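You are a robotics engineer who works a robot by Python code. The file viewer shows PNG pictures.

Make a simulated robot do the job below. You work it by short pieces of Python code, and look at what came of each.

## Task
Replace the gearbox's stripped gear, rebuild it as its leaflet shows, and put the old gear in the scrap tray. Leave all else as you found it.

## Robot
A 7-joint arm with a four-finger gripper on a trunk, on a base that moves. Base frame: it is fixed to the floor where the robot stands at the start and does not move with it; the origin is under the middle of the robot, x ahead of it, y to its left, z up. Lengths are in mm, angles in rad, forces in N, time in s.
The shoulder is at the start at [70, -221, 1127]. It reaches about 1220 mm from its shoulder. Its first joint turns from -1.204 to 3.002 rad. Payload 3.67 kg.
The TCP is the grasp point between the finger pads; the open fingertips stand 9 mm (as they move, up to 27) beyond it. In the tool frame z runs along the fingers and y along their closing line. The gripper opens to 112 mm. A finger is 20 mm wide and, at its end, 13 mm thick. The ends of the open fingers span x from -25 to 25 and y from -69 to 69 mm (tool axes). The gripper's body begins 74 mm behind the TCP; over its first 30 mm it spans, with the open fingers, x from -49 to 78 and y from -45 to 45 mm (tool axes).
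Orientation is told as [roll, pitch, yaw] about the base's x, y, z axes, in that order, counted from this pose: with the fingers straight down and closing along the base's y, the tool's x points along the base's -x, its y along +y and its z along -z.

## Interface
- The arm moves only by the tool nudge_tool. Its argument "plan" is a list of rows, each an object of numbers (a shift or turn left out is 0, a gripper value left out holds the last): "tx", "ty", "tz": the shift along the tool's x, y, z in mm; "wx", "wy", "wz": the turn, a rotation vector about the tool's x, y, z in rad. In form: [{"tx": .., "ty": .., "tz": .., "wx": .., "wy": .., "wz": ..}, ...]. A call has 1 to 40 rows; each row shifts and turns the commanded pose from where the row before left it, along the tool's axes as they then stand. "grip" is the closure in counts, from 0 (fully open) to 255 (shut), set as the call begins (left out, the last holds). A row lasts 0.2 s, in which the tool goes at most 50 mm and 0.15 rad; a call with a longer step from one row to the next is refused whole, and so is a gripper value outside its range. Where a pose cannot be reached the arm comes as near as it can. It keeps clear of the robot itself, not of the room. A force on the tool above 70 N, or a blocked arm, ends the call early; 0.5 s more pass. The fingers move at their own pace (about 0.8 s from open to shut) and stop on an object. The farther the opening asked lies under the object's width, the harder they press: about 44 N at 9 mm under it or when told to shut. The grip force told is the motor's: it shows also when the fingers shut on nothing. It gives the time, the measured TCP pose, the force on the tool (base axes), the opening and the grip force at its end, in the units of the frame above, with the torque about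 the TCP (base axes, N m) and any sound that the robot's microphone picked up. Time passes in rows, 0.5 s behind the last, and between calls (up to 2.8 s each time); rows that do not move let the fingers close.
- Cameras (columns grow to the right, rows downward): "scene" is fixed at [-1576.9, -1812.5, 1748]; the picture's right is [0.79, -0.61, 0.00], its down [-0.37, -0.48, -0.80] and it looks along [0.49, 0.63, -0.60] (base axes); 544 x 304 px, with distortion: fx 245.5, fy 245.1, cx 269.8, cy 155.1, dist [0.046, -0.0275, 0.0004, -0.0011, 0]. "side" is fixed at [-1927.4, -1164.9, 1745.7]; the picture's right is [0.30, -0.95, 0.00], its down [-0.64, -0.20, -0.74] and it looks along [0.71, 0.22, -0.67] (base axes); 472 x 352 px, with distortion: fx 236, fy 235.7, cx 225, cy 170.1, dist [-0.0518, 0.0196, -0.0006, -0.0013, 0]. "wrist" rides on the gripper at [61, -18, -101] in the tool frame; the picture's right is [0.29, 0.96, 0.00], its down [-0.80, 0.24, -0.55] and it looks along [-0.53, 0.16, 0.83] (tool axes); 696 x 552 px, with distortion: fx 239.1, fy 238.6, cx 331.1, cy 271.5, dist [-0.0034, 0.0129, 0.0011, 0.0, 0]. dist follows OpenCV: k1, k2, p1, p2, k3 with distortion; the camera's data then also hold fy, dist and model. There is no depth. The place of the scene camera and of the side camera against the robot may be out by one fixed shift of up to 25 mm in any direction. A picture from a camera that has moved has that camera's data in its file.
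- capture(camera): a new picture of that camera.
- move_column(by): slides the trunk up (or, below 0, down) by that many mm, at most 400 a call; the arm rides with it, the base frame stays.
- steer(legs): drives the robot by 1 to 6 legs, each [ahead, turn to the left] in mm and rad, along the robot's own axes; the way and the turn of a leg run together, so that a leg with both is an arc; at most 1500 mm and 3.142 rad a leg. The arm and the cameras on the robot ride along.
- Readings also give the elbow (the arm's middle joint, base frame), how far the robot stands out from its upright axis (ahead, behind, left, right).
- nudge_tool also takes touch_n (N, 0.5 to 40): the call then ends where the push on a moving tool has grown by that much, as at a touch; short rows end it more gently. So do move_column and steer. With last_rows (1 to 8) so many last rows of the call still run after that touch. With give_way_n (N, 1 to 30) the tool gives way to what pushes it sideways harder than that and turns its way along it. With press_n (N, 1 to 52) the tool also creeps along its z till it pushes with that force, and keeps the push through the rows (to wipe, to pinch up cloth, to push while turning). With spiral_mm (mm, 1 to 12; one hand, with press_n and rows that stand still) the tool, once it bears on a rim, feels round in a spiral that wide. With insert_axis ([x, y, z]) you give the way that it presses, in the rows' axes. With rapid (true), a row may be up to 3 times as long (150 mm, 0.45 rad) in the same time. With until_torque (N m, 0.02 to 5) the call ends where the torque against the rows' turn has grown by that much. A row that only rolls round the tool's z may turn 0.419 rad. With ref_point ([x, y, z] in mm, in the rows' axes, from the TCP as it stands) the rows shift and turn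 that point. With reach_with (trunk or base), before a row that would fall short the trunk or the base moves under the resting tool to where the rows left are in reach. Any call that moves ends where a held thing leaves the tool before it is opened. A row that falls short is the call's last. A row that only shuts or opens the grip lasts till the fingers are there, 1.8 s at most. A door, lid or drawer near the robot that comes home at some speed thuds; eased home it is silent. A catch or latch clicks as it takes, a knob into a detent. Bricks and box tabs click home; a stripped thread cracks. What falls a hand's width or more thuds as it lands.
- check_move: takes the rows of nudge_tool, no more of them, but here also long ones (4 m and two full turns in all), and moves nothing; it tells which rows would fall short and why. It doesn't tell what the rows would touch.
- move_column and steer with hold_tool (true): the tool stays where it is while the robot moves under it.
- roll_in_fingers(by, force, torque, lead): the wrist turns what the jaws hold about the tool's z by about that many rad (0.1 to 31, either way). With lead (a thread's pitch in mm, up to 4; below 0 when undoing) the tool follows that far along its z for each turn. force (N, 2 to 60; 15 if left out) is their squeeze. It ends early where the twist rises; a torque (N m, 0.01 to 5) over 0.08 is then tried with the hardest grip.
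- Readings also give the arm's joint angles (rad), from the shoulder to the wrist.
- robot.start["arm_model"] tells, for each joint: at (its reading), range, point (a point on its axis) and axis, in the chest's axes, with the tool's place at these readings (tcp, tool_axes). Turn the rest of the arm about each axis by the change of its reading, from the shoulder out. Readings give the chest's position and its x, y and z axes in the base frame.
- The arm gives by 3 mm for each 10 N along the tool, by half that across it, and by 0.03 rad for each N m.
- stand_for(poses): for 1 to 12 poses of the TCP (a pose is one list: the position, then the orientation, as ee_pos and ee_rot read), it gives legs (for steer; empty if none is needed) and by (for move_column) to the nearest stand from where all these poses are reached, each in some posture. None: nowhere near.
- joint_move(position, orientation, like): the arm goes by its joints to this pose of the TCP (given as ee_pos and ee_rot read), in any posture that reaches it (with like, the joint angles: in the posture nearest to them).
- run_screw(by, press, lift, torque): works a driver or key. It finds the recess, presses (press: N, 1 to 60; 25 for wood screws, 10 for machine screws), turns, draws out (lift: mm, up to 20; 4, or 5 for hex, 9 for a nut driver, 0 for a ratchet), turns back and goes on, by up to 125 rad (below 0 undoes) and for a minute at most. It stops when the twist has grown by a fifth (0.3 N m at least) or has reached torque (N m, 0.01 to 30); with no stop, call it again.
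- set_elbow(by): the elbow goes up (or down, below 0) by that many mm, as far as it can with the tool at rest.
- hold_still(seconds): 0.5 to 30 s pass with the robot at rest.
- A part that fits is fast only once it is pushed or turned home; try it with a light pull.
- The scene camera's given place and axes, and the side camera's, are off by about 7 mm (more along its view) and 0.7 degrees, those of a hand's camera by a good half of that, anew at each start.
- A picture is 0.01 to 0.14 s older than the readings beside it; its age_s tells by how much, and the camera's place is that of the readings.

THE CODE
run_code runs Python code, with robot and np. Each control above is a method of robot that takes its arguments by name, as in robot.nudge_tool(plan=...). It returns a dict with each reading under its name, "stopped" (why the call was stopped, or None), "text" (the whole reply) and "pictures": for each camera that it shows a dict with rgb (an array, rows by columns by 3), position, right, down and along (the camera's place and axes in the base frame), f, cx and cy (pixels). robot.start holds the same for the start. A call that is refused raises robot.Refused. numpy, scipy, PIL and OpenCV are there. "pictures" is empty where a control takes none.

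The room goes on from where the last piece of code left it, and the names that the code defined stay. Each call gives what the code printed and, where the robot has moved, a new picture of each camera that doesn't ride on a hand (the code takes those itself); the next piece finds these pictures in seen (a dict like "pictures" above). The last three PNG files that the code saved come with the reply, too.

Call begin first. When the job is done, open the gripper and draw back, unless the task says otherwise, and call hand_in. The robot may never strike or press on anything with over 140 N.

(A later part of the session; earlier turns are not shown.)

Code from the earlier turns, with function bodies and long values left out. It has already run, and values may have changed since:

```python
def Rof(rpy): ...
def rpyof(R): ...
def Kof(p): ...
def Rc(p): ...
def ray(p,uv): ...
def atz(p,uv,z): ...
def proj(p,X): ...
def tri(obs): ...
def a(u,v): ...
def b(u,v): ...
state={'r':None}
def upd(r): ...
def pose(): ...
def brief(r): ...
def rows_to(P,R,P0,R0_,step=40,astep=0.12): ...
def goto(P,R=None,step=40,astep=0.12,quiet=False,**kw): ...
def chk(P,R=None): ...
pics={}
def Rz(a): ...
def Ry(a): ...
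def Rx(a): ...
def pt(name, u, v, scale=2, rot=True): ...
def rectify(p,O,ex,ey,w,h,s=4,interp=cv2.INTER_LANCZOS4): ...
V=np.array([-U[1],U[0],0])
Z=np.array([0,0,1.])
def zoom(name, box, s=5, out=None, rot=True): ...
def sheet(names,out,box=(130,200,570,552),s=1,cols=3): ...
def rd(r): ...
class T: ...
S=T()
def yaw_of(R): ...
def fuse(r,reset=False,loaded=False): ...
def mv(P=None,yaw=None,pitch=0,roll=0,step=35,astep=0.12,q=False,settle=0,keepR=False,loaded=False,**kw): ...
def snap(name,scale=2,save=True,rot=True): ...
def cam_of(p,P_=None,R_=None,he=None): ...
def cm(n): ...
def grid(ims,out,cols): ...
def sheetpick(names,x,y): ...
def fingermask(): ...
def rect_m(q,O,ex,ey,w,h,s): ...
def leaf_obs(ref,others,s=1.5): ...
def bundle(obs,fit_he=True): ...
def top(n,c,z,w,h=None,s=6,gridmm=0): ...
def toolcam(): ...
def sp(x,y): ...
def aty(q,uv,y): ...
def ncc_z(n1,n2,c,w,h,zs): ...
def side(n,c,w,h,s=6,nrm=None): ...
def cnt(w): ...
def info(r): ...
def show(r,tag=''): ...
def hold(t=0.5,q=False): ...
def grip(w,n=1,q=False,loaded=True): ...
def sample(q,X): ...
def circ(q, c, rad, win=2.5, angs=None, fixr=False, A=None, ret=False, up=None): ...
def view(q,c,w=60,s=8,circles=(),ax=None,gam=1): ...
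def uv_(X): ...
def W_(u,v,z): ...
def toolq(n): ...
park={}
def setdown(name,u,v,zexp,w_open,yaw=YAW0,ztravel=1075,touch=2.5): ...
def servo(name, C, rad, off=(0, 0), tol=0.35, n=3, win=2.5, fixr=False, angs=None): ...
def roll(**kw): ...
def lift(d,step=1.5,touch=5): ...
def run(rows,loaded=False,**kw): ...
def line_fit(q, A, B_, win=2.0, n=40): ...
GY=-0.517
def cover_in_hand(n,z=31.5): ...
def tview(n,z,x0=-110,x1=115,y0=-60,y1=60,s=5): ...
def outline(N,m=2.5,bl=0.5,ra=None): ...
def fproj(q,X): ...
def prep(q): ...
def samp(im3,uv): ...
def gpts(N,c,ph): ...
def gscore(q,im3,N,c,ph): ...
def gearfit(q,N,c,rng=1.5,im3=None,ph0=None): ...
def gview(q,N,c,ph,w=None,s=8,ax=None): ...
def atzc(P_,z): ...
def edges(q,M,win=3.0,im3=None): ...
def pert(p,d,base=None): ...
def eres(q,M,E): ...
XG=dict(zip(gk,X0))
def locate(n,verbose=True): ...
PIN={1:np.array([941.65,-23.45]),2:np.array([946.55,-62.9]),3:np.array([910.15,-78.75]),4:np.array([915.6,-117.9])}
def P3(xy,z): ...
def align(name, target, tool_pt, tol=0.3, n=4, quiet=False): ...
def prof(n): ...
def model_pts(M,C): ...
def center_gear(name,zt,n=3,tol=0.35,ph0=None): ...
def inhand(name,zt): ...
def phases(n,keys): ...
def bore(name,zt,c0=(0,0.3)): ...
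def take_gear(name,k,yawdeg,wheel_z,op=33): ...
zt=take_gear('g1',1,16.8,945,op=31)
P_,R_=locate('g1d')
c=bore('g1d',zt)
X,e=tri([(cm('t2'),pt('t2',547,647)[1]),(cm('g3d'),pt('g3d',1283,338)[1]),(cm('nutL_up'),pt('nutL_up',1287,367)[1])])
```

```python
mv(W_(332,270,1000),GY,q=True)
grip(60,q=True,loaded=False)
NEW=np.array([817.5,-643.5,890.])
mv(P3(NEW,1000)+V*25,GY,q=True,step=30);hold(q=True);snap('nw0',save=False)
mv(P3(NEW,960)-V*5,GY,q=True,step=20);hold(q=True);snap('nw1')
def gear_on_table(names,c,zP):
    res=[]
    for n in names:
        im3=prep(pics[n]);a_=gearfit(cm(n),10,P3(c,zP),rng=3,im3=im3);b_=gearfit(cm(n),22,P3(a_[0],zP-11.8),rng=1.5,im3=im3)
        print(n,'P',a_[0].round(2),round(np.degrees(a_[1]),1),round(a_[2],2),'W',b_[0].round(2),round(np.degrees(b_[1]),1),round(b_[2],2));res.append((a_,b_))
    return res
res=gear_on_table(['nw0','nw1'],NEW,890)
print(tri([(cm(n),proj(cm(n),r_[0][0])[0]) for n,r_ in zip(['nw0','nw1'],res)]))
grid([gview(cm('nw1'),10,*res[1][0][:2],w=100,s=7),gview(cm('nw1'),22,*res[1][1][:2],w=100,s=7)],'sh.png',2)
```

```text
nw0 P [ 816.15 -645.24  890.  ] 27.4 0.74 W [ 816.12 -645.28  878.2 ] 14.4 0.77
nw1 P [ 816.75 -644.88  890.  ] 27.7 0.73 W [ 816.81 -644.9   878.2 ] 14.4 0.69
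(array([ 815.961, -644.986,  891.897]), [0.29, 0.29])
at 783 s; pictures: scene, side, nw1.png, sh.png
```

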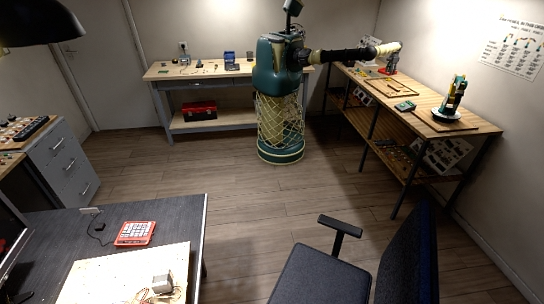

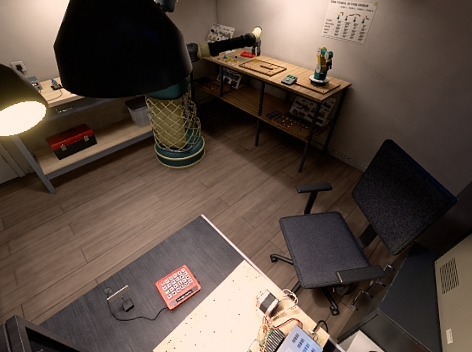

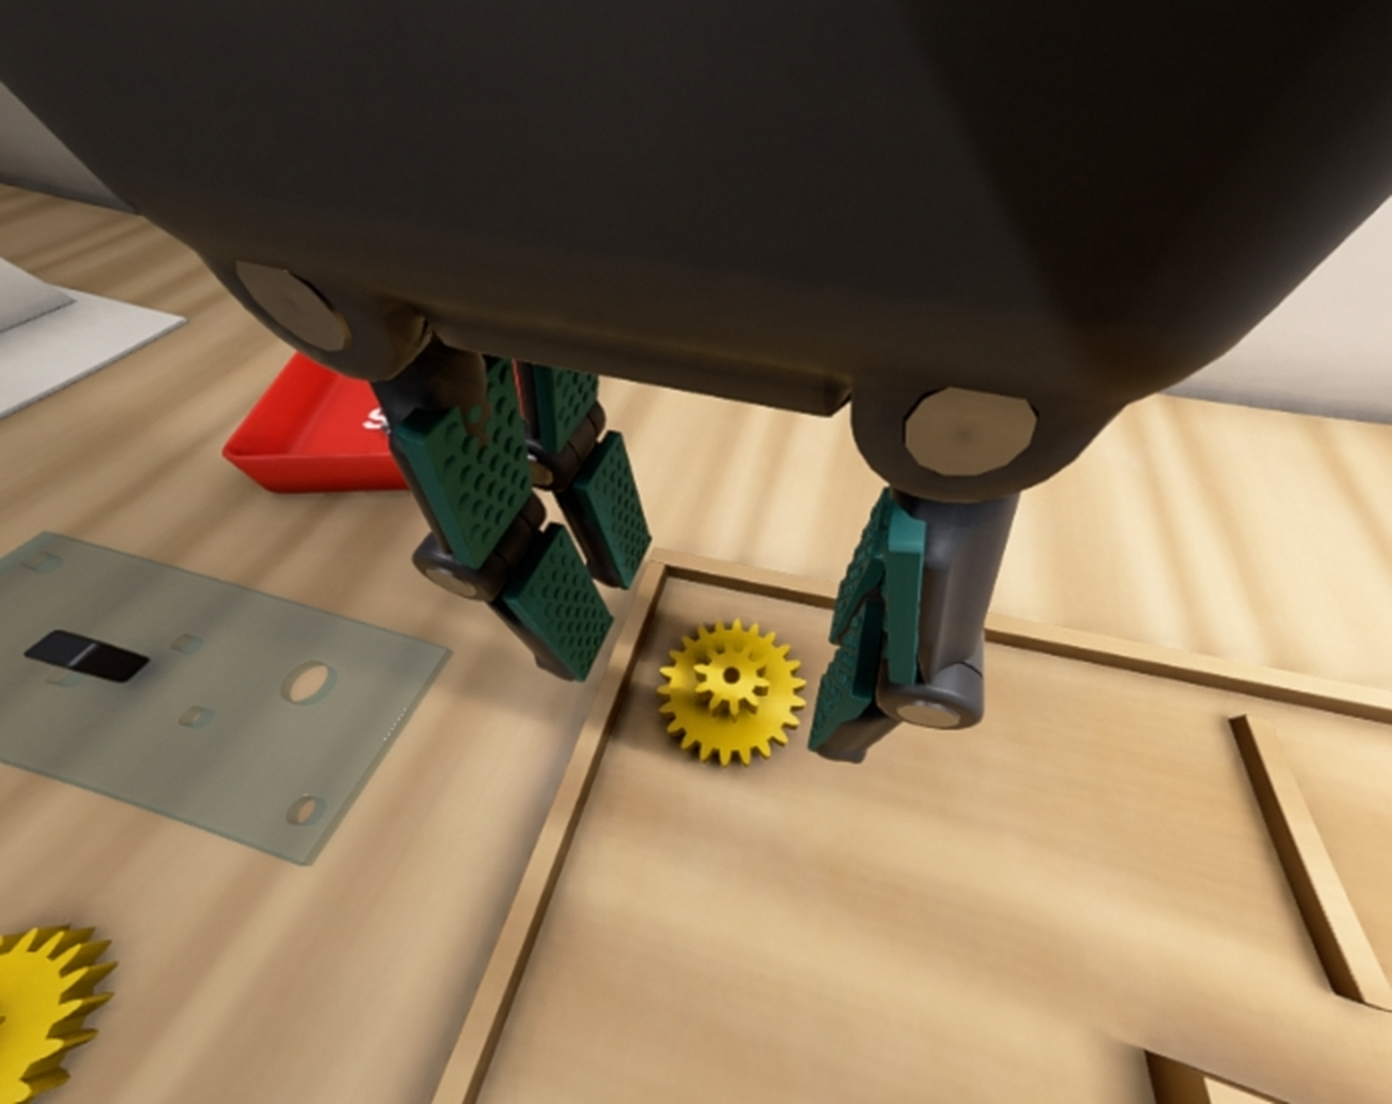

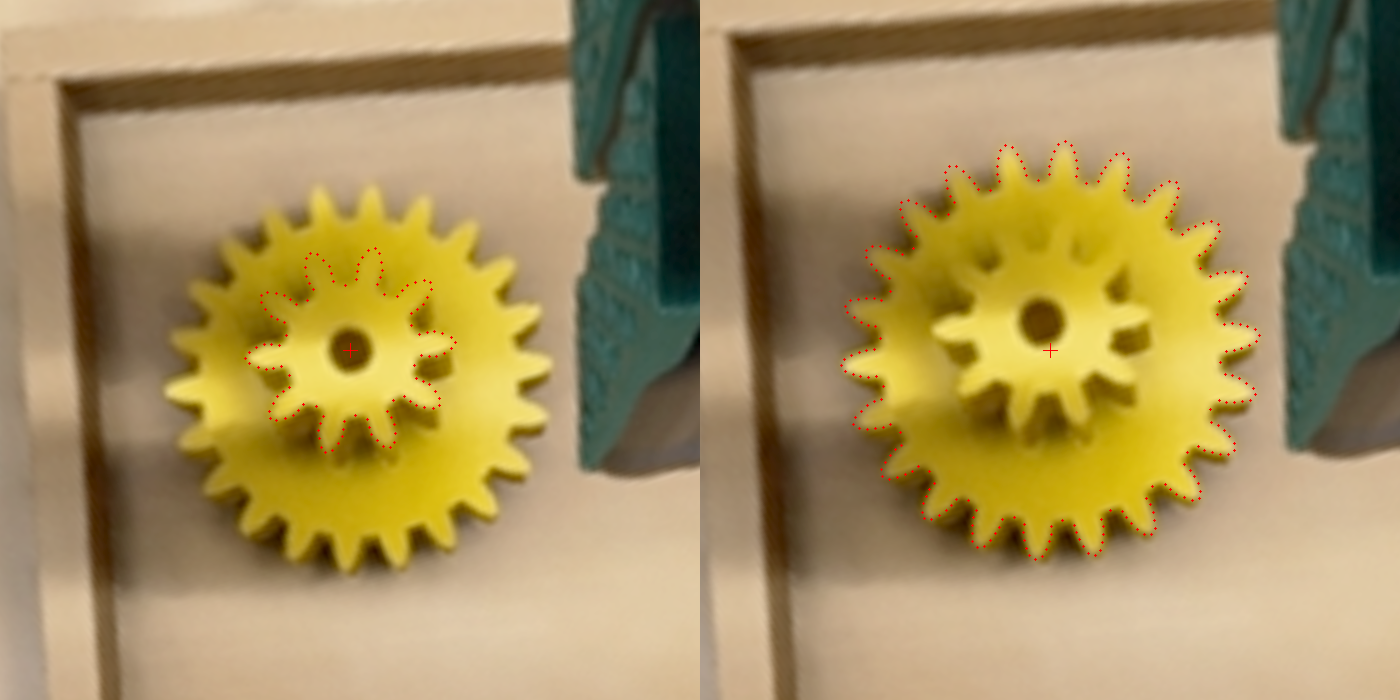

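```python
def pick_gear(name,c,yawdeg,zP,back=2.5):
    grip(33,q=True,loaded=False)
    mv(P3(c,zP+45),np.radians(yawdeg),q=True,step=20)
    center_gear(name+'_a',S.P[2]-zP,n=2,tol=0.6)
    r=mv([S.P[0],S.P[1],zP+20],step=3,touch_n=3)
    if r['stopped']: raise RuntimeError('touch on the way down')
    r=mv([S.P[0],S.P[1],zP+5],step=1,touch_n=3);hold()
    assert r['stopped']
    mv(S.P+Z*back,keepR=True,q=True)
    zt=12.5+back
    center_gear(name+'_b',zt)
    inhand(name+'_b',zt)
    grip(27,2,q=True);grip(17,3);hold()
    snap(name+'_c',save=False);bore(name+'_c',zt)
    lift(8,step=1,touch=4);lift(40,step=8,touch=4)
    hold(q=True);snap(name+'_d')
    c=bore(name+'_d',zt);inhand(name+'_d',zt)
    return c
bN=pick_gear('new',[816.5,-645],-26.5,890)
```

```text
gear in tool [-0.38  2.66 45.  ] 17.8 0.49
  gear in tool [ 0.58  0.63 45.  ] 17.7 0.54
 t 788.9 pos [818.0, -643.9, 908.3] est [ 817.9 -643.6  909.8] rot [0.0, -0.002, -0.462] F [0.1, 0.7, -0.8] M [-0.01, 0.01, 0.03] op 33.3 0.1  
 t 791.2 pos [817.8, -645.6, 904.9] est [ 817.9 -643.6  904.9] rot [0.0, -0.002, -0.462] F [0.2, 0.2, 0.7] M [-0.01, 0.03, 0.01] op 33.3 0.0 stopped in row 9: TOUCH 
hold t 791.7 pos [817.8, -645.7, 904.9] est [ 817.9 -643.6  904.9] rot [0.0, -0.002, -0.462] F [0.1, -0.8, -1.6] M [0.03, -0.01, 0.04] op 33.3 0.0  ['mean force: [-0.11, -0.27, -0.24]']
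  gear in tool [-0.15  0.17 15.  ] 18.1 0.67
  in hand P [-0.15  0.17 15.  ] 18.1 0.67  W [-0.28  1.89 26.8 ] 4.6 0.14
grip t 794.4 pos [817.2, -644.3, 905.5] est [ 817.8 -643.7  907.2] rot [0.002, -0.002, -0.462] F [0.8, 0.2, 0.2] M [0.01, 0.0, 0.0] op 24.4 26.3  ['mean force: [0.07, -0.1, 0.29]']
hold t 794.9 pos [817.2, -644.3, 905.5] est [ 817.8 -643.7  907.2] rot [0.002, -0.002, -0.462] F [0.0, 0.5, 0.4] M [0.02, -0.01, 0.02] op 24.4 26.3  ['mean force: [0.14, -0.11, 0.09]']
  bore [ 0.28  0.14 15.  ] 3.19 72
 t 796.8 pos [817.0, -644.7, 913.9] est [ 817.7 -643.9  915. ] rot [0.002, -0.002, -0.462] F [-0.1, -1.0, -0.6] M [0.0, 0.03, -0.03] op 24.4 26.3  
 t 798.8 pos [817.3, -644.0, 954.9] est [ 817.6 -643.9  955. ] rot [0.002, -0.002, -0.462] F [0.3, 0.8, 0.0] M [0.02, 0.01, 0.0] op 24.4 26.1  
  bore [ 0.28  0.16 15.  ] 3.18 72
  in hand P [ 0.45  0.18 15.  ] 18.6 0.57  W [ 0.53  1.76 26.8 ] 4.9 0.09
at 799 s; pictures: scene, side, new_d.png
```

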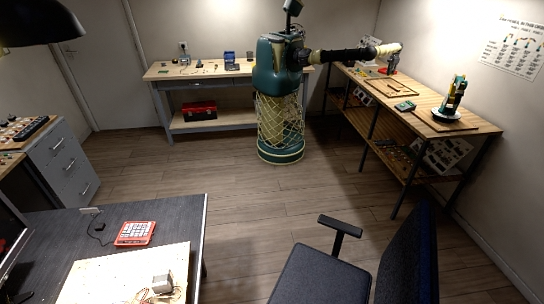

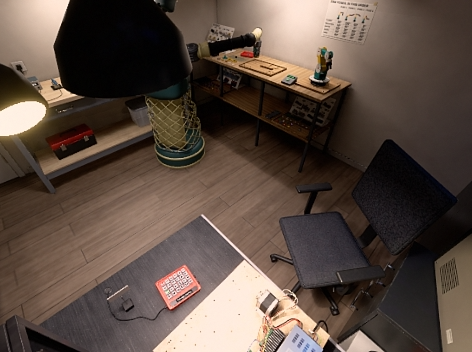

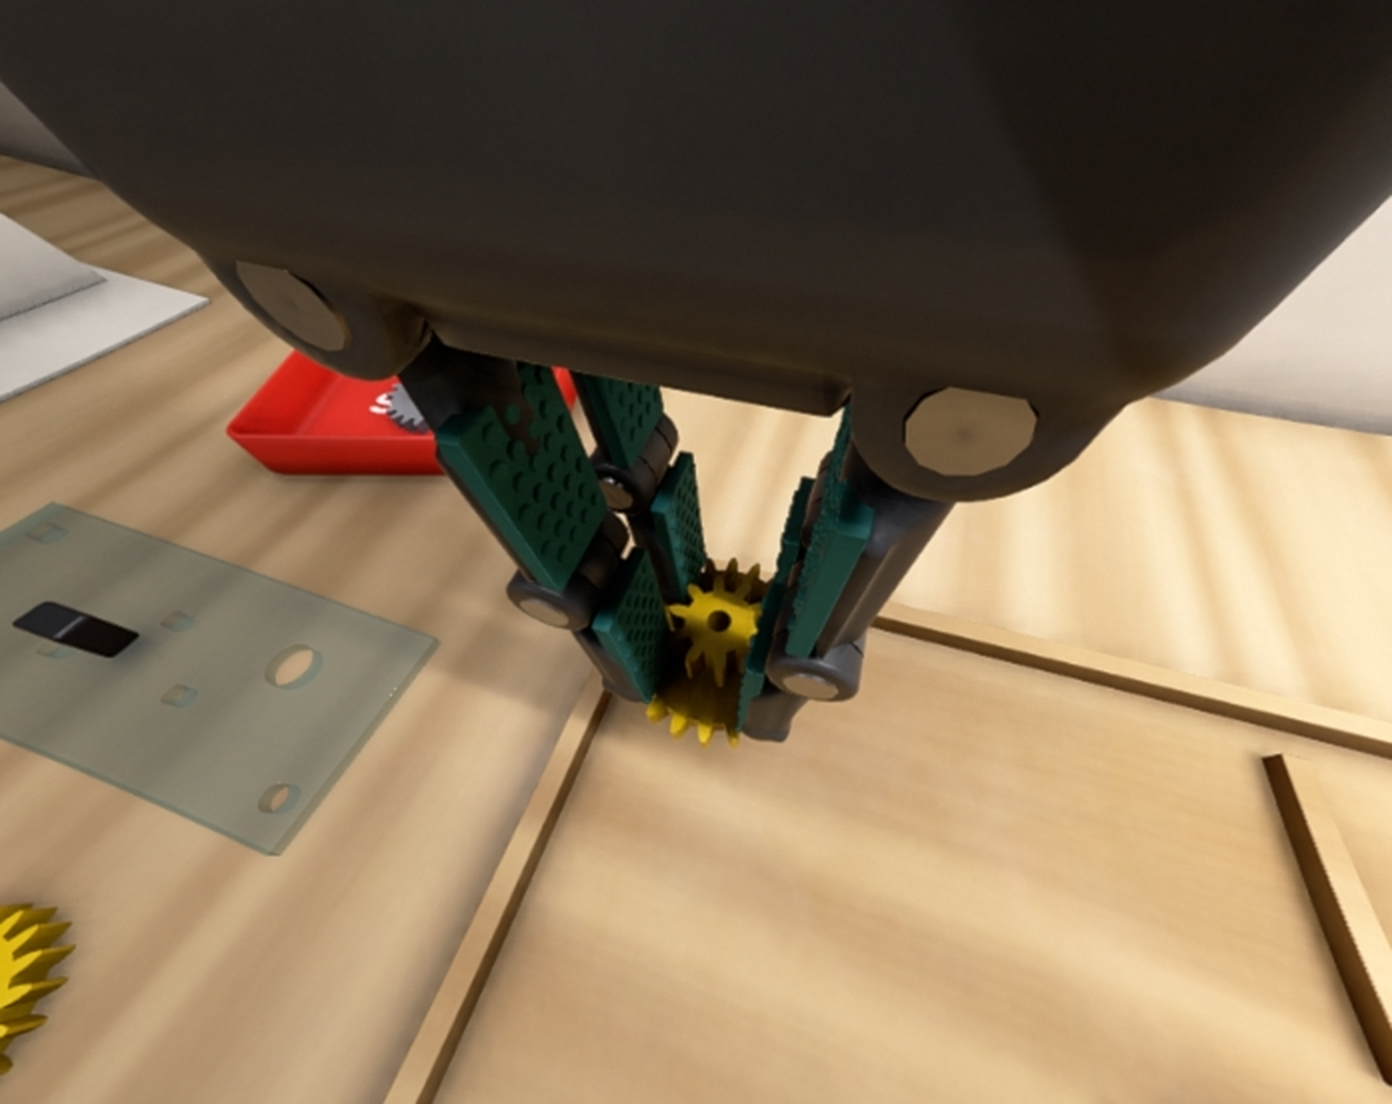

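```python
mv([S.P[0],S.P[1],1070],q=True)
mv(P3(PIN[1],1070)+V*50,GY,q=True,step=30);hold(q=True)
snap('b1',save=False);locate('b1');ph=phases('b1',['mot'])
def mesh_phase(a_,pha,b_):
    g=np.arctan2(b_[1]-a_[1],b_[0]-a_[0]);return (g+np.pi-(np.pi-(g-pha)*10)/22)%(2*np.pi/22)
pb=mesh_phase(XG['mot'],ph['mot'],PIN[1]);print('wheel phase',np.degrees(pb))
yw=pb-np.radians(8.18);print(np.degrees(yw))
mv(P3(PIN[1],1070),yw,q=True)
mv(P3(PIN[1],1032),step=8,q=True)
bN=bore('b1',15)
align('i1',PIN[1],[bN[0],bN[1],38],n=5,tol=0.3)
print(np.degrees(rpyof(pics['i1']['fit'][1])))
r=mv(S.P-Z*14,keepR=True,step=0.7,touch_n=2.5);hold()
snap('i1b');P_,R_=locate('i1b');print(P_+R_@[bN[0],bN[1],36]);bore('i1b',15)
```

```text
locate b1 d [-0.43  0.65  2.39 -1.14 -1.24  1.3 ] sd [0.25 0.24 0.15] rms 0.76 [26 40 15 16 25 25]
   mot [978.15  -7.6  946.44] 24.3 0.82
wheel phase 14.68170598863966
6.501705988639659
  bore [ 0.2   0.16 15.  ] 3.19 52
locate i1 d [ 0.09 -0.4   0.81  2.47 -0.76 -3.09] sd [0.27 0.23 0.25] rms 0.9 [33 25 10  0  0 12]
  align err [0.02 0.19] z 994.7 tilt [1.  2.6]
[ 0.143 -0.073  6.297]
 t 813.5 pos [942.5, -22.8, 1018.4] est [ 941.8  -23.4 1018. ] rot [0.001, -0.002, 0.11] F [-0.2, -0.3, -0.4] M [-0.01, 0.0, 0.0] op 24.0 26.2  
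hold t 814.0 pos [942.5, -22.8, 1018.3] est [ 941.8  -23.4 1018. ] rot [0.001, -0.002, 0.11] F [-0.8, -0.8, -0.5] M [0.02, -0.01, -0.02] op 24.0 26.8  ['mean force: [0.23, -0.21, -0.22]']
locate i1b d [ 0.41 -1.17  1.64  2.79 -0.65 -3.17] sd [0.24 0.21 0.23] rms 0.83 [35 23  9  0  0 13]
[942.014 -24.329 983.617]
  bore [ 0.27  0.1  15.  ] 3.25 72
at 814 s; pictures: scene, side, i1b.png
```

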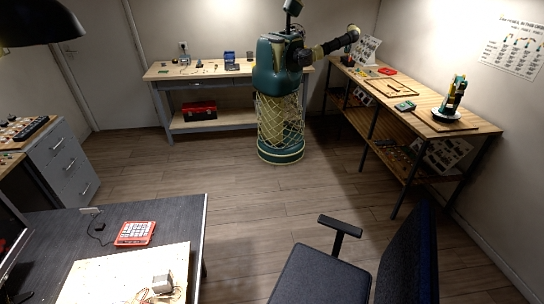

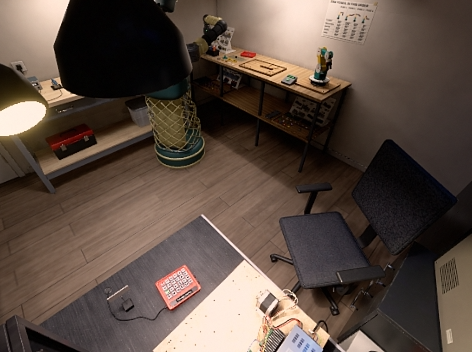

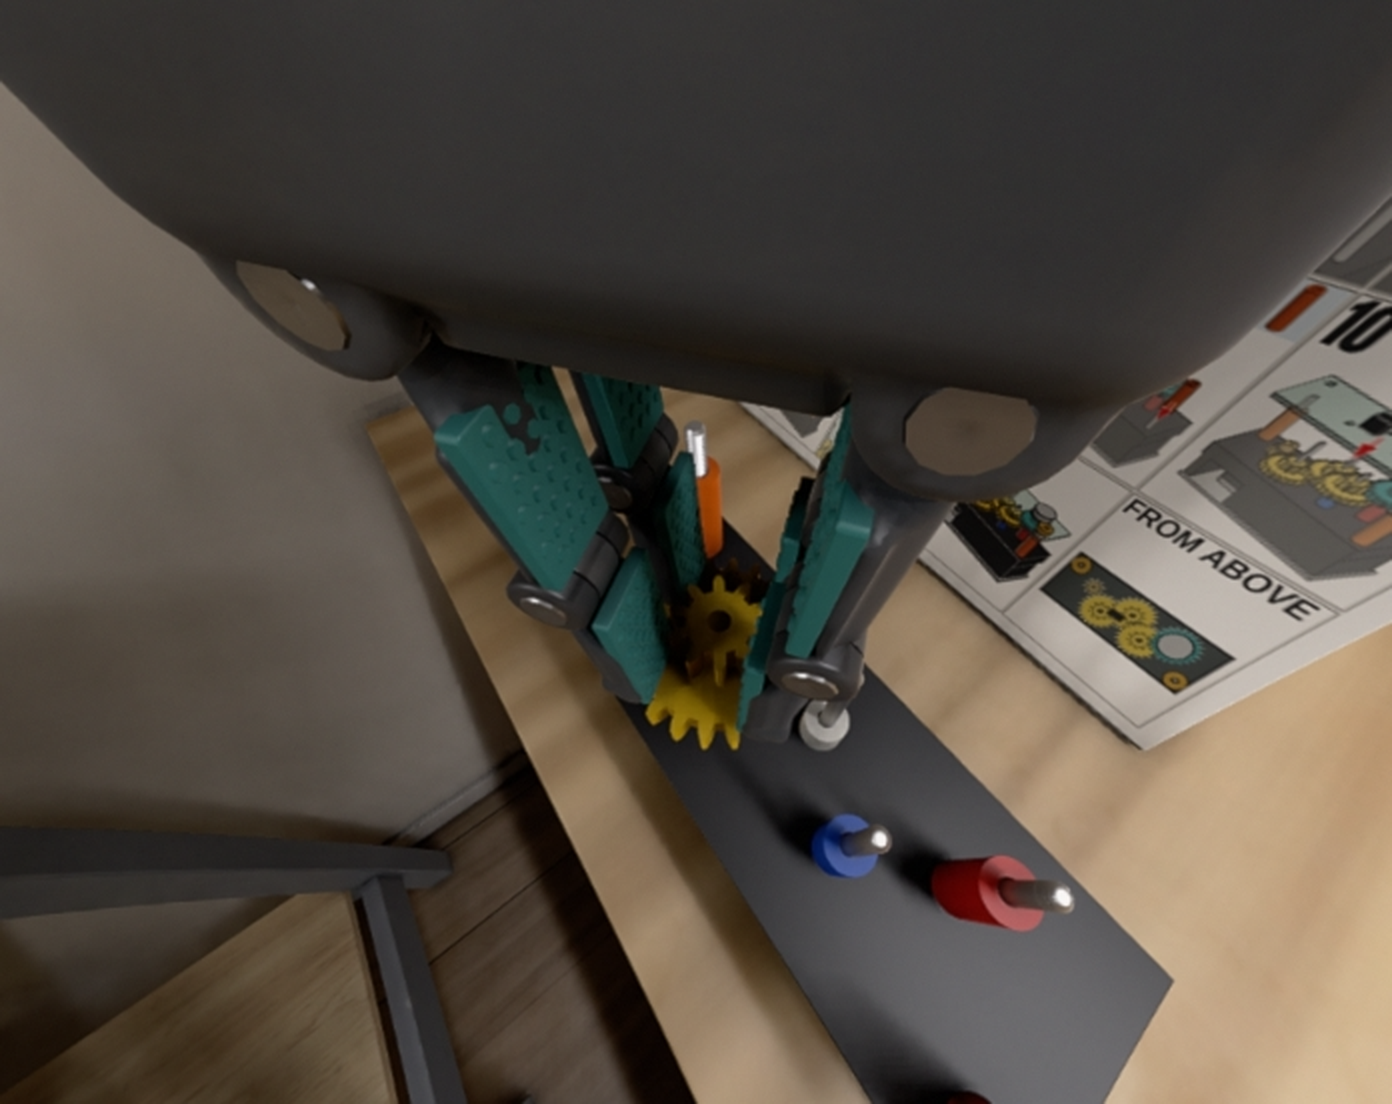

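```python
r=mv(S.P+np.array([-0.2,0.4,-30]),keepR=True,step=1.2,touch_n=3);hold()
snap('i1c',save=False);P_,R_=locate('i1c');print(P_+R_@[bN[0],bN[1],36])
if not r['stopped']:
    r=mv([S.P[0],S.P[1],964],keepR=True,step=0.7,touch_n=3);hold()
    snap('i1d');P_,R_=locate('i1d');print(P_+R_@[bN[0],bN[1],15])
```

```text
t 819.6 pos [941.9, -24.0, 986.5] est [941.6 -23.1 987.8] rot [0.001, -0.002, 0.11] F [0.8, 0.7, -1.2] M [0.0, 0.05, 0.01] op 24.0 26.2  
hold t 820.1 pos [941.8, -23.8, 986.5] est [941.6 -23.1 987.8] rot [0.001, -0.002, 0.11] F [-0.8, 0.2, -0.1] M [-0.01, -0.01, 0.01] op 24.0 26.3  ['mean force: [-0.11, -0.07, 0.03]']
locate i1c d [ 0.32 -1.63  0.32  3.09  0.66 -3.64] sd [0.19 0.19 0.21] rms 0.85 [32 16  5  0  0 13]
[941.708 -24.481 952.145]
 t 826.2 pos [942.9, -24.9, 971.2] est [941.6 -23.1 971.2] rot [0.002, -0.002, 0.11] F [-0.3, 1.1, 0.4] M [0.03, 0.03, 0.0] op 24.0 26.4 stopped in row 28: TOUCH 
hold t 826.7 pos [942.9, -24.9, 971.2] est [941.6 -23.1 971.2] rot [0.002, -0.002, 0.11] F [-1.0, 1.2, 0.6] M [0.06, -0.01, 0.01] op 24.0 26.1  ['mean force: [-0.7, 0.49, 0.76]']
locate i1d d [ 0.6  -1.19  0.68  2.37 -2.25 -2.49] sd [0.21 0.25 0.19] rms 1.06 [32 12  0  0  0 17]
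[942.045 -24.118 956.881]
at 827 s; pictures: scene, side, i1d.png
```

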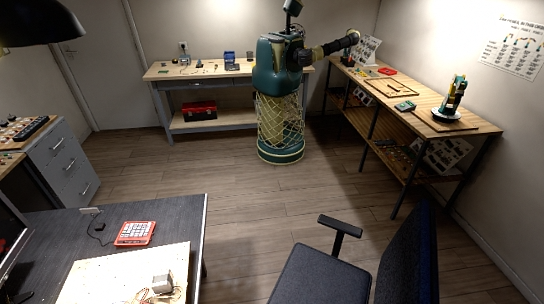

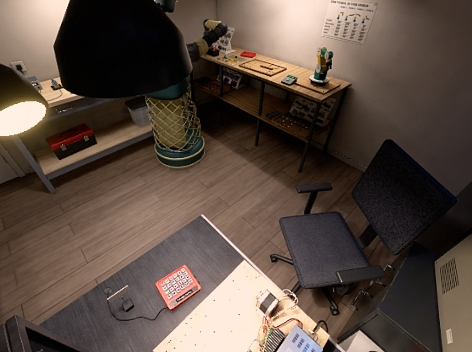

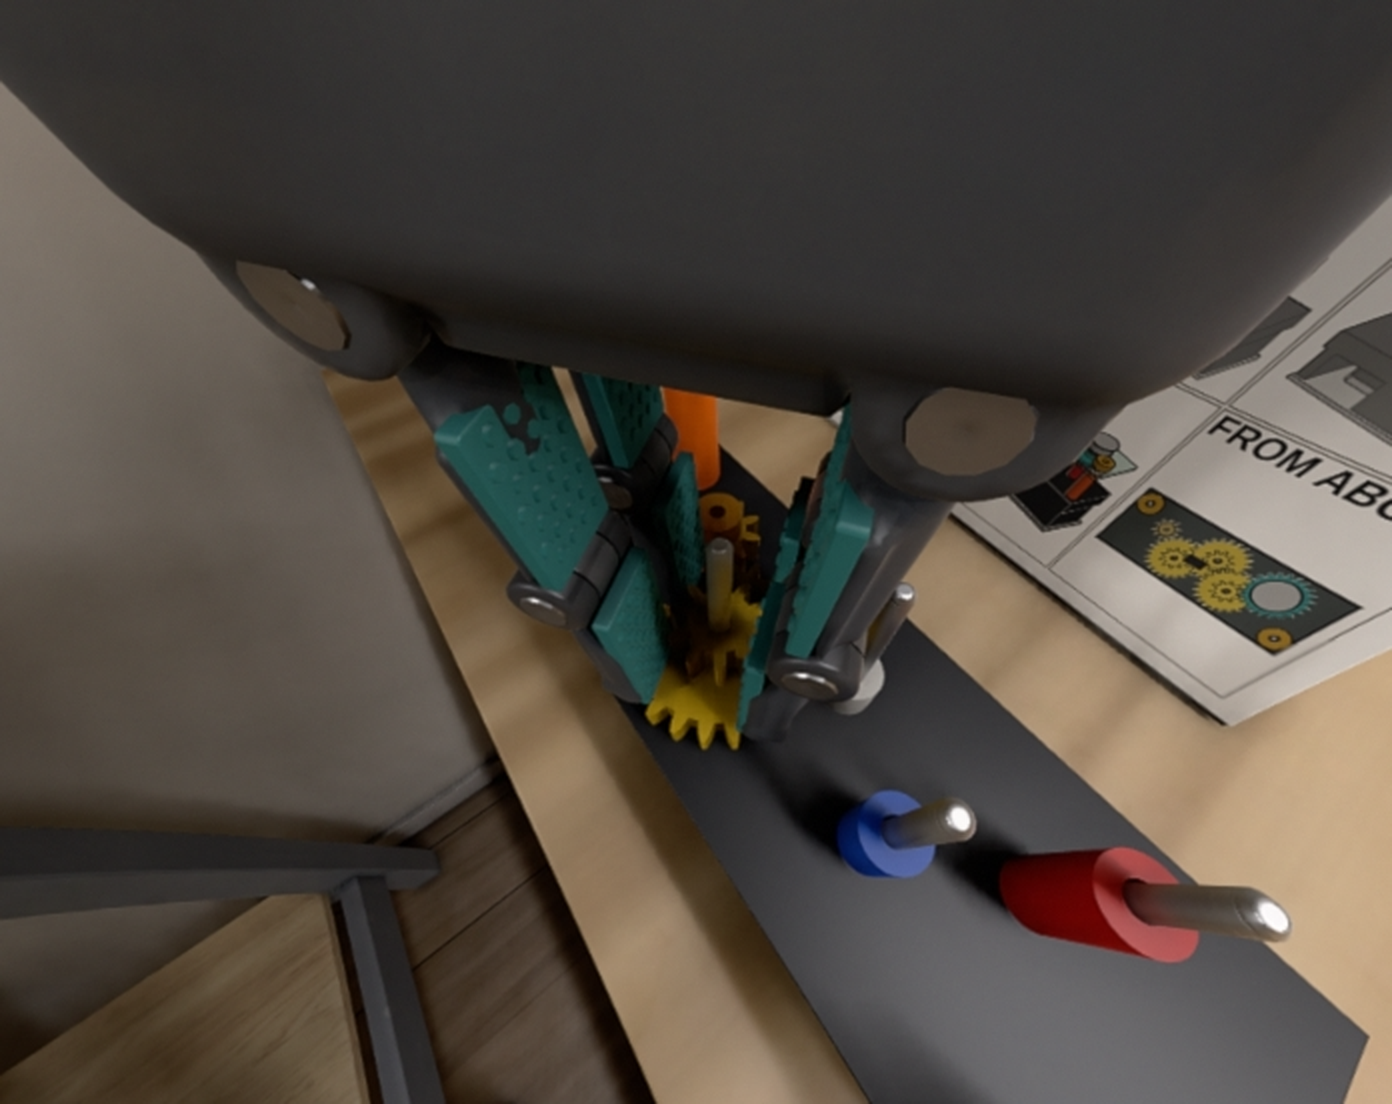

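```python
grip(31,2)
lift(50,step=4,touch=3)
mv(P3(PIN[1],1045),q=True)
mv(P3(PIN[1],1045)+V*35,GY,q=True);hold(q=True)
snap('k1');locate('k1')
PH=phases('k1',['g1P','g1W','mot'])
print('need g2W',np.degrees(mesh_phase(PIN[1],PH['g1P'],PIN[2])))
grid([view(cm('k1'),P3((PIN[1]+XG['mot'][:2])/2,945),110,8,gam=0.7)],'sh.png',1)
```

```text
grip t 827.4 pos [941.9, -23.9, 969.9] est [941.6 -23.1 971.2] rot [0.002, -0.002, 0.11] F [0.6, -0.4, -0.5] M [0.03, 0.04, 0.02] op 31.1 0.1  ['mean force: [-0.21, -0.2, -0.08]']
 t 831.1 pos [941.6, -23.9, 1019.2] est [ 941.6  -23.3 1020.8] rot [0.002, -0.002, 0.11] F [0.9, 0.1, 0.1] M [-0.01, 0.01, 0.0] op 31.1 0.1  
locate k1 d [ 0.67 -1.02 -0.27  1.29 -1.68  1.63] sd [0.18 0.21 0.11] rms 0.64 [33 38 17 17 28 14]
   g1P [941.71 -24.02 956.86] 24.4 0.82
   g1W [941.64 -23.95 945.  ] 14.7 0.96
   mot [978.25  -7.93 946.44] 24.3 0.74
need g2W 7.399791531651665
at 834 s; pictures: scene, side, k1.png, sh.png
```

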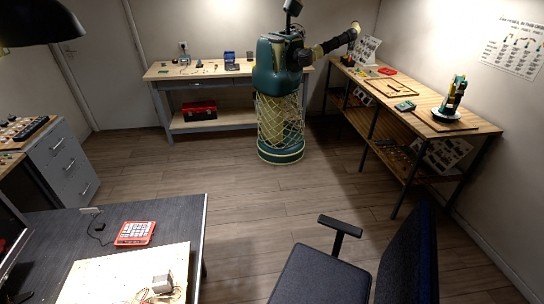

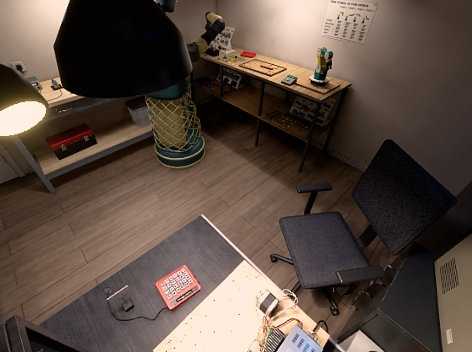

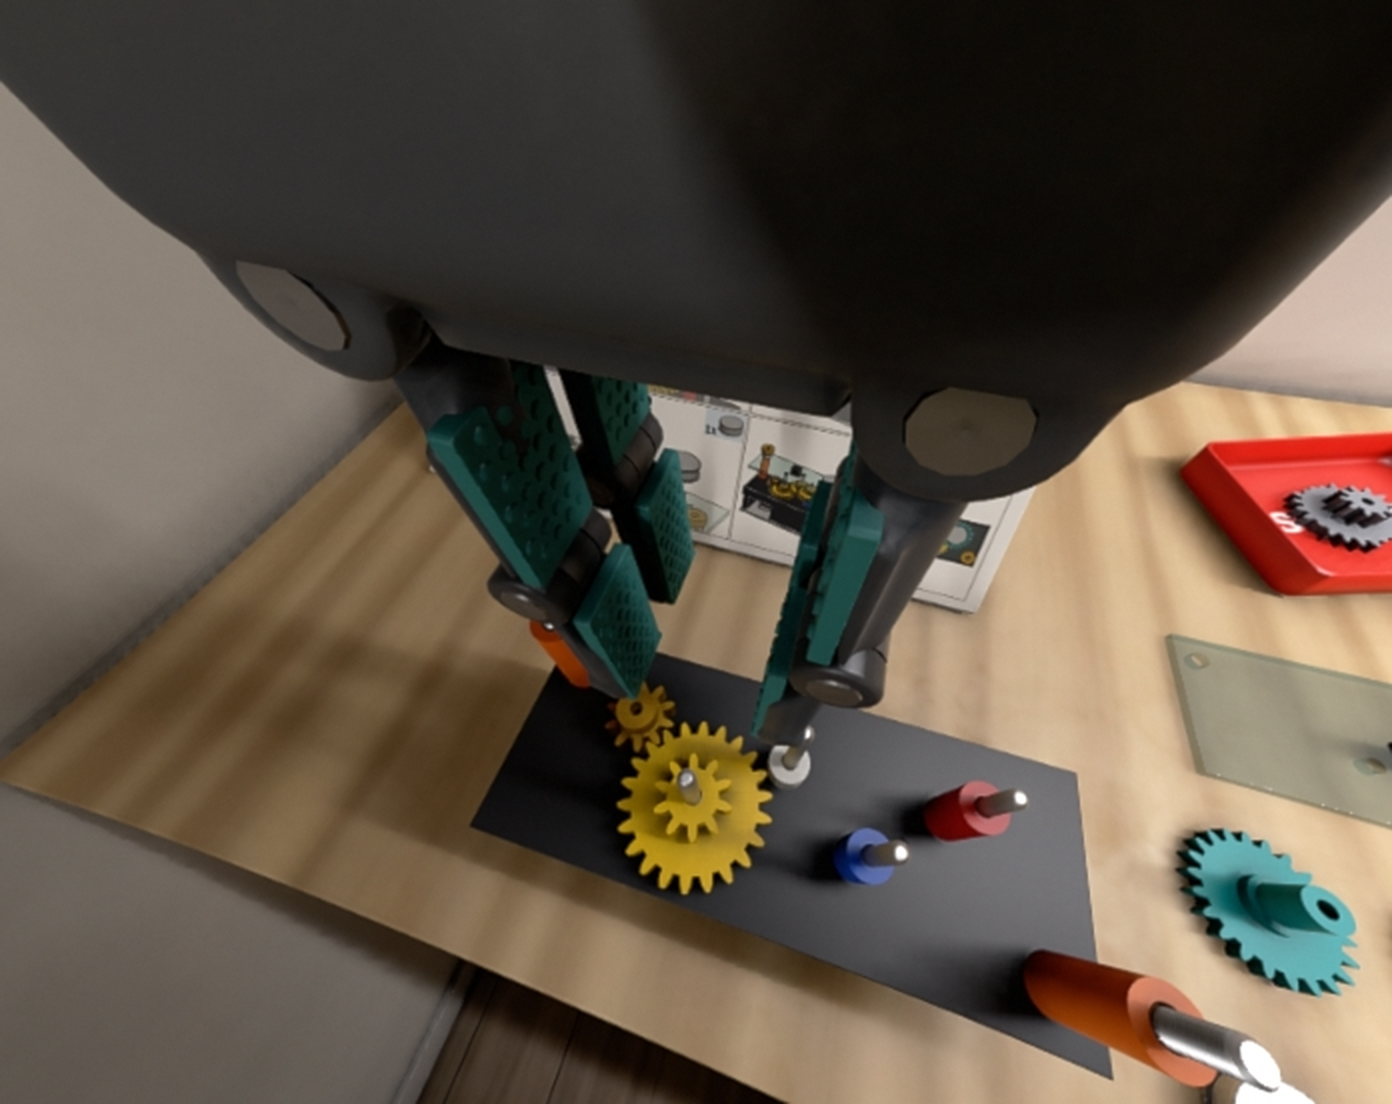

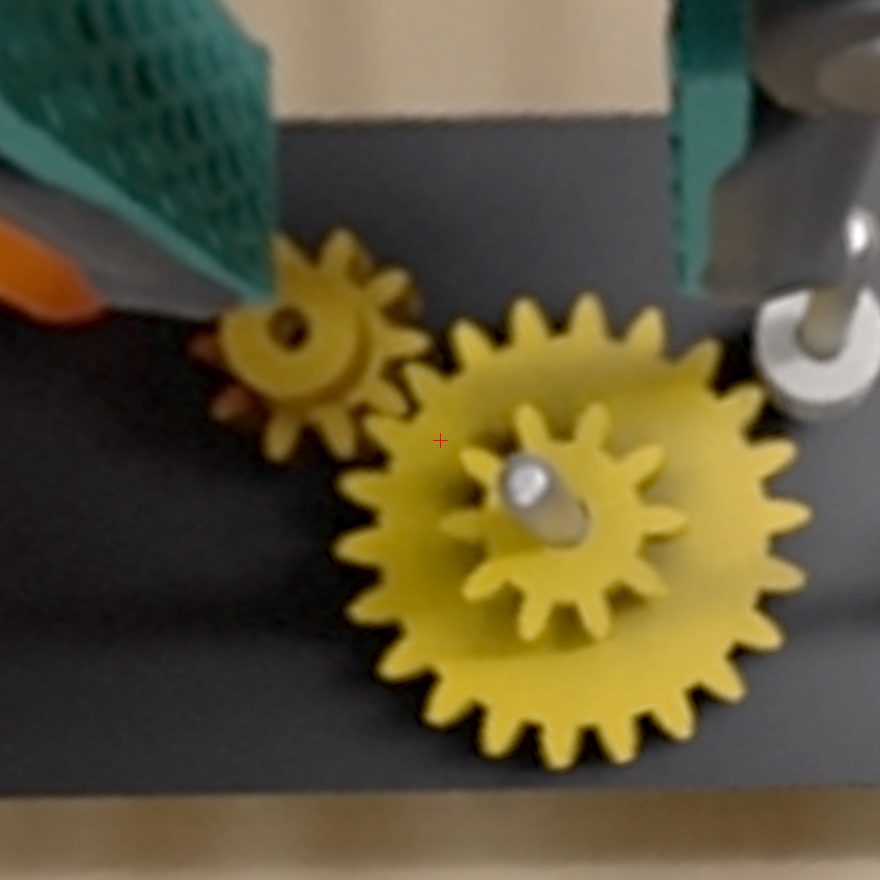

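```python
def fetch_gear(key):
    pk=park[key]
    mv([S.P[0],S.P[1],1060],q=True)
    mv(P3(pk['P'],1060),pk['yaw'],q=True)
    grip(60,q=True,loaded=False)
    mv(P3(pk['P'],950),q=True,step=25);hold(q=True);snap(key+'_t',save=False)
    (a_,b_),=gear_on_table([key+'_t'],pk['P'],883)
    y=np.degrees(a_[1])-90;y+=36*np.round((np.degrees(pk['yaw'])-y)/36)
    wrel=(np.degrees(b_[1])-y)%(360/22);wrel=(90+3.2727*np.round((wrel-90)/3.2727))
    print('grip yaw',y,'wrel',wrel,(np.degrees(b_[1])-y)%(360/22))
    return pick_gear(key+'p',a_[0],y,883),wrel
b2,wrel2=fetch_gear('g2')
```

```text
g2_t P [ 768.74 -408.29  883.  ] 16.0 0.64 W [ 768.63 -408.35  871.2 ] 2.9 0.63
grip yaw -74.01057279787146 wrel 11.455200000000005 11.454978625207488
  gear in tool [ 0.14  0.52 44.91] 17.4 0.48
 t 844.3 pos [768.6, -409.0, 902.1] est [ 768.7 -408.5  902.9] rot [0.0, 0.001, -1.293] F [-0.3, -0.3, -0.8] M [0.0, 0.0, 0.01] op 33.2 0.0  
 t 846.8 pos [769.3, -408.4, 894.6] est [ 768.7 -408.5  894.6] rot [-0.001, -0.001, -1.293] F [-0.1, -1.0, 1.6] M [-0.04, 0.0, 0.0] op 33.2 0.1 stopped in row 10: TOUCH 
hold t 847.3 pos [768.9, -407.6, 894.9] est [ 768.7 -408.5  894.6] rot [-0.001, -0.001, -1.293] F [0.3, 0.2, 2.8] M [-0.04, 0.0, 0.01] op 33.2 0.0  ['mean force: [0.17, -0.39, 1.81]']
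  gear in tool [ 0.81 -0.75 15.  ] 17.8 0.53
  gear in tool [ 0.    0.33 15.  ] 17.8 0.61
  in hand P [ 0.    0.33 15.  ] 17.8 0.61  W [-0.12  0.32 26.8 ] 4.7 0.21
grip t 851.1 pos [768.2, -409.1, 898.7] est [ 767.8 -408.5  897.3] rot [0.001, 0.004, -1.292] F [0.6, -0.6, -0.3] M [-0.03, 0.01, 0.03] op 24.1 25.9  ['mean force: [0.01, -0.07, 0.12]']
hold t 851.6 pos [768.2, -409.1, 898.7] est [ 767.8 -408.5  897.3] rot [0.001, 0.004, -1.292] F [0.2, -0.1, -0.5] M [-0.01, 0.02, 0.0] op 24.1 26.4  ['mean force: [-0.12, -0.29, 0.2]']
  bore [ 0.02  0.09 15.  ] 3.21 72
 t 853.6 pos [767.8, -408.3, 905.8] est [ 767.8 -408.5  905.4] rot [-0.001, 0.004, -1.292] F [0.4, -0.5, -0.2] M [0.03, 0.04, 0.0] op 24.1 26.2  
 t 855.9 pos [768.8, -409.8, 946.6] est [ 767.9 -408.6  945.6] rot [0.001, 0.004, -1.292] F [-0.4, -0.6, -0.5] M [0.03, -0.01, 0.01] op 24.1 26.6  
  bore [-0.01  0.07 15.  ] 3.19 72
  in hand P [-0.05  0.29 15.  ] 17.2 0.48  W [-0.61  0.49 26.8 ] 9.8 0.09
at 856 s; pictures: scene, side, g2p_d.png
```

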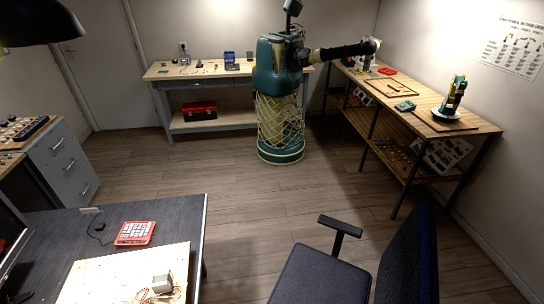

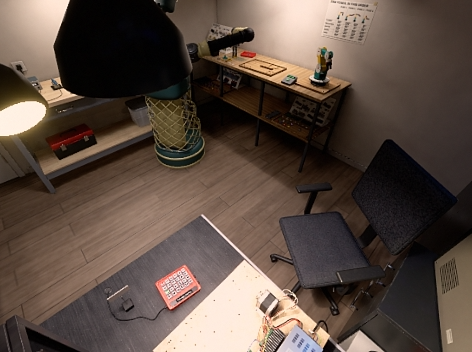

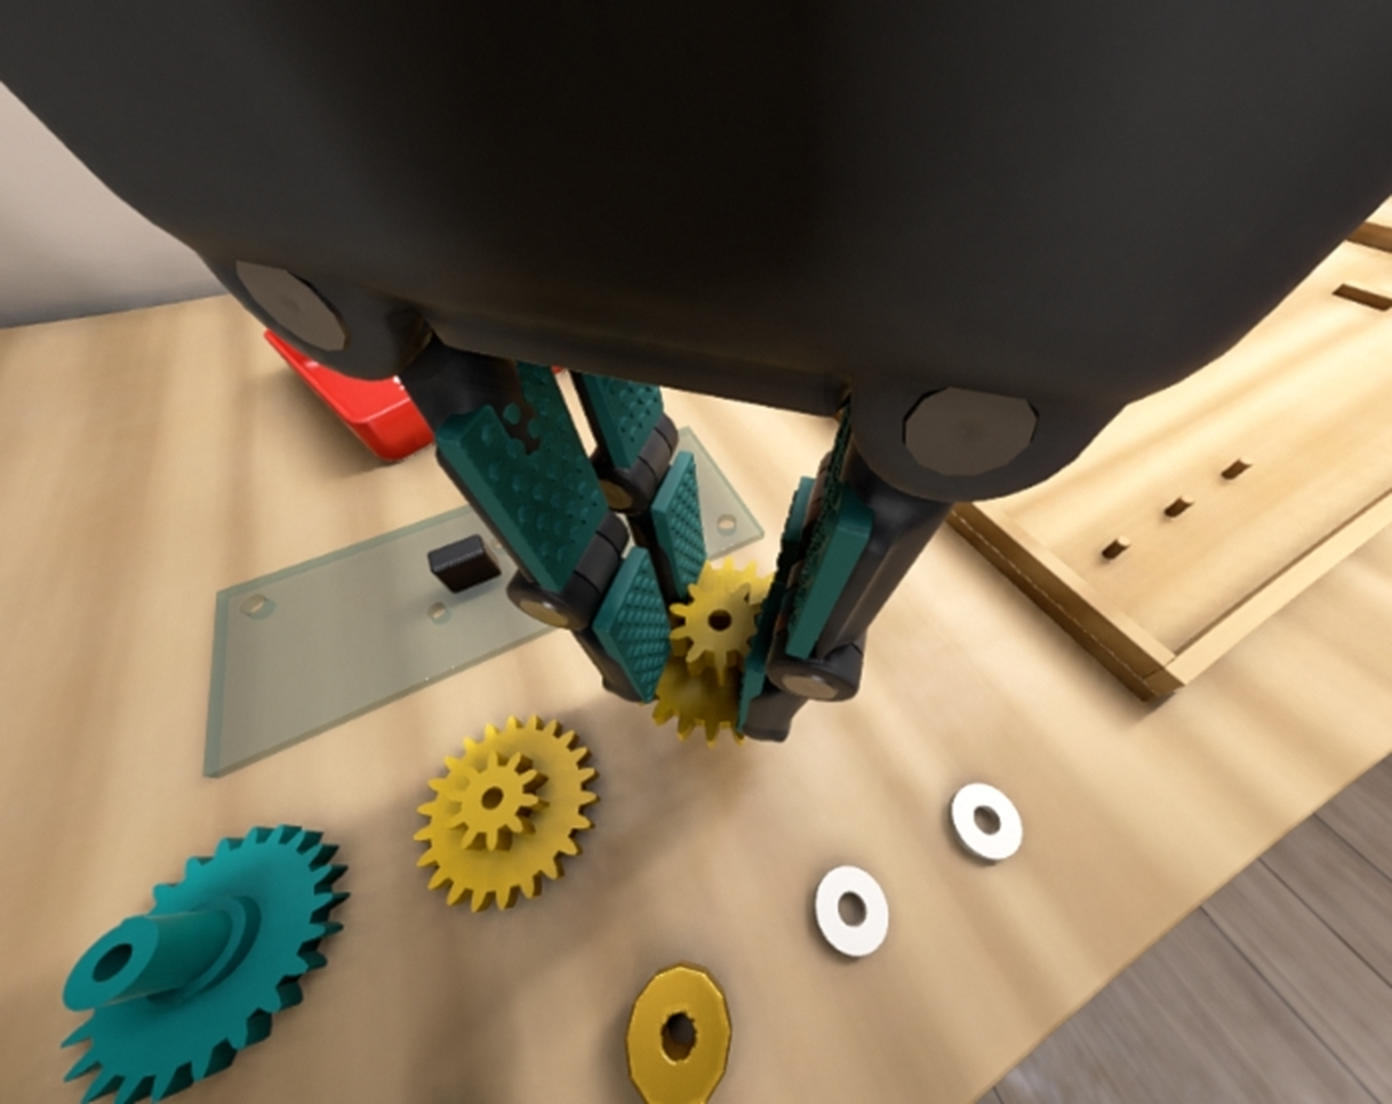

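```python
def put_gear(name,k,b_,yawdeg,zP,zt=15,bot=21):
    mv([S.P[0],S.P[1],1070],q=True)
    mv(P3(PIN[k],1070),np.radians(yawdeg),q=True,step=30)
    mv(P3(PIN[k],996+zt+bot),step=8,q=True)
    align(name,PIN[k],[b_[0],b_[1],zt+bot+2],n=5,tol=0.3)
    print('yaw',np.degrees(rpyof(pics[name]['fit'][1])))
    r=mv(S.P-Z*14,keepR=True,step=0.7,touch_n=2.5)
    if not r['stopped']:
        r=mv([S.P[0],S.P[1],zP+zt+16],keepR=True,step=1.2,touch_n=3) if S.P[2]>zP+zt+17 else r
    if not r['stopped']:
        r=mv([S.P[0],S.P[1],zP+zt-7],keepR=True,step=0.7,touch_n=3)
    hold();snap(name+'d');P_,R_=locate(name+'d');X=P_+R_@[b_[0],b_[1],zt];print('top at',X,'wanted',zP)
    return X[2]-zP
need=np.degrees(mesh_phase(PIN[1],PH['g1P'],PIN[2]))
y2=need-wrel2;y2+=360/22*np.round((-72-y2)/(360/22));print(y2)
dz=put_gear('i2',2,b2,y2,967.8)
```

```text
-69.5099539228938
locate i2 d [ 0.04 -0.03  1.75  1.61 -3.04 -2.46] sd [0.16 0.17 0.09] rms 0.81 [12 35 16 17 27 27]
  align err [-0.32 -0.21] z 995.8 tilt [3.2 1.5]
locate i2 d [ 0.   -1.13  1.31  2.76 -2.37 -1.93] sd [0.15 0.17 0.09] rms 0.85 [13 34 17 17 26 27]
  align err [0.05 0.99] z 995.3 tilt [2.9 2.7]
locate i2 d [-0.13 -0.81  0.95  2.97 -2.47 -1.43] sd [0.15 0.17 0.09] rms 0.79 [12 35 16 17 27 26]
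  align err [-0.04 -0.23] z 994.9 tilt [3.2 2.6]
yaw [  0.223   0.077 -69.706]
 t 869.7 pos [946.3, -63.1, 1017.6] est [ 946.5  -62.1 1017.9] rot [0.001, -0.001, -1.218] F [0.2, 0.6, 0.0] M [-0.03, 0.03, 0.0] op 24.1 26.9  
 t 873.2 pos [948.0, -61.8, 999.3] est [946.7 -62.1 998.8] rot [0.001, -0.001, -1.218] F [1.0, 0.1, -0.3] M [-0.01, -0.01, 0.05] op 24.1 26.7  
 t 879.5 pos [946.4, -61.6, 981.3] est [946.7 -62.1 981.3] rot [0.001, -0.001, -1.218] F [-0.2, 0.2, 1.6] M [-0.01, 0.02, -0.02] op 24.1 26.4 stopped in row 29: TOUCH 
hold t 880.0 pos [946.4, -61.6, 981.3] est [946.7 -62.1 981.3] rot [0.001, -0.001, -1.218] F [-0.1, 0.6, 0.9] M [0.01, 0.0, 0.03] op 24.1 26.1  ['mean force: [-0.16, 0.4, 1.41]']
locate i2d d [-0.85 -0.14  1.93  3.71 -2.46 -1.04] sd [0.07 0.1  0.06] rms 0.91 [16 32 15 18 27 26]
top at [945.919 -62.133 968.232] wanted 967.8
at 880 s; pictures: scene, side, i2d.png
```

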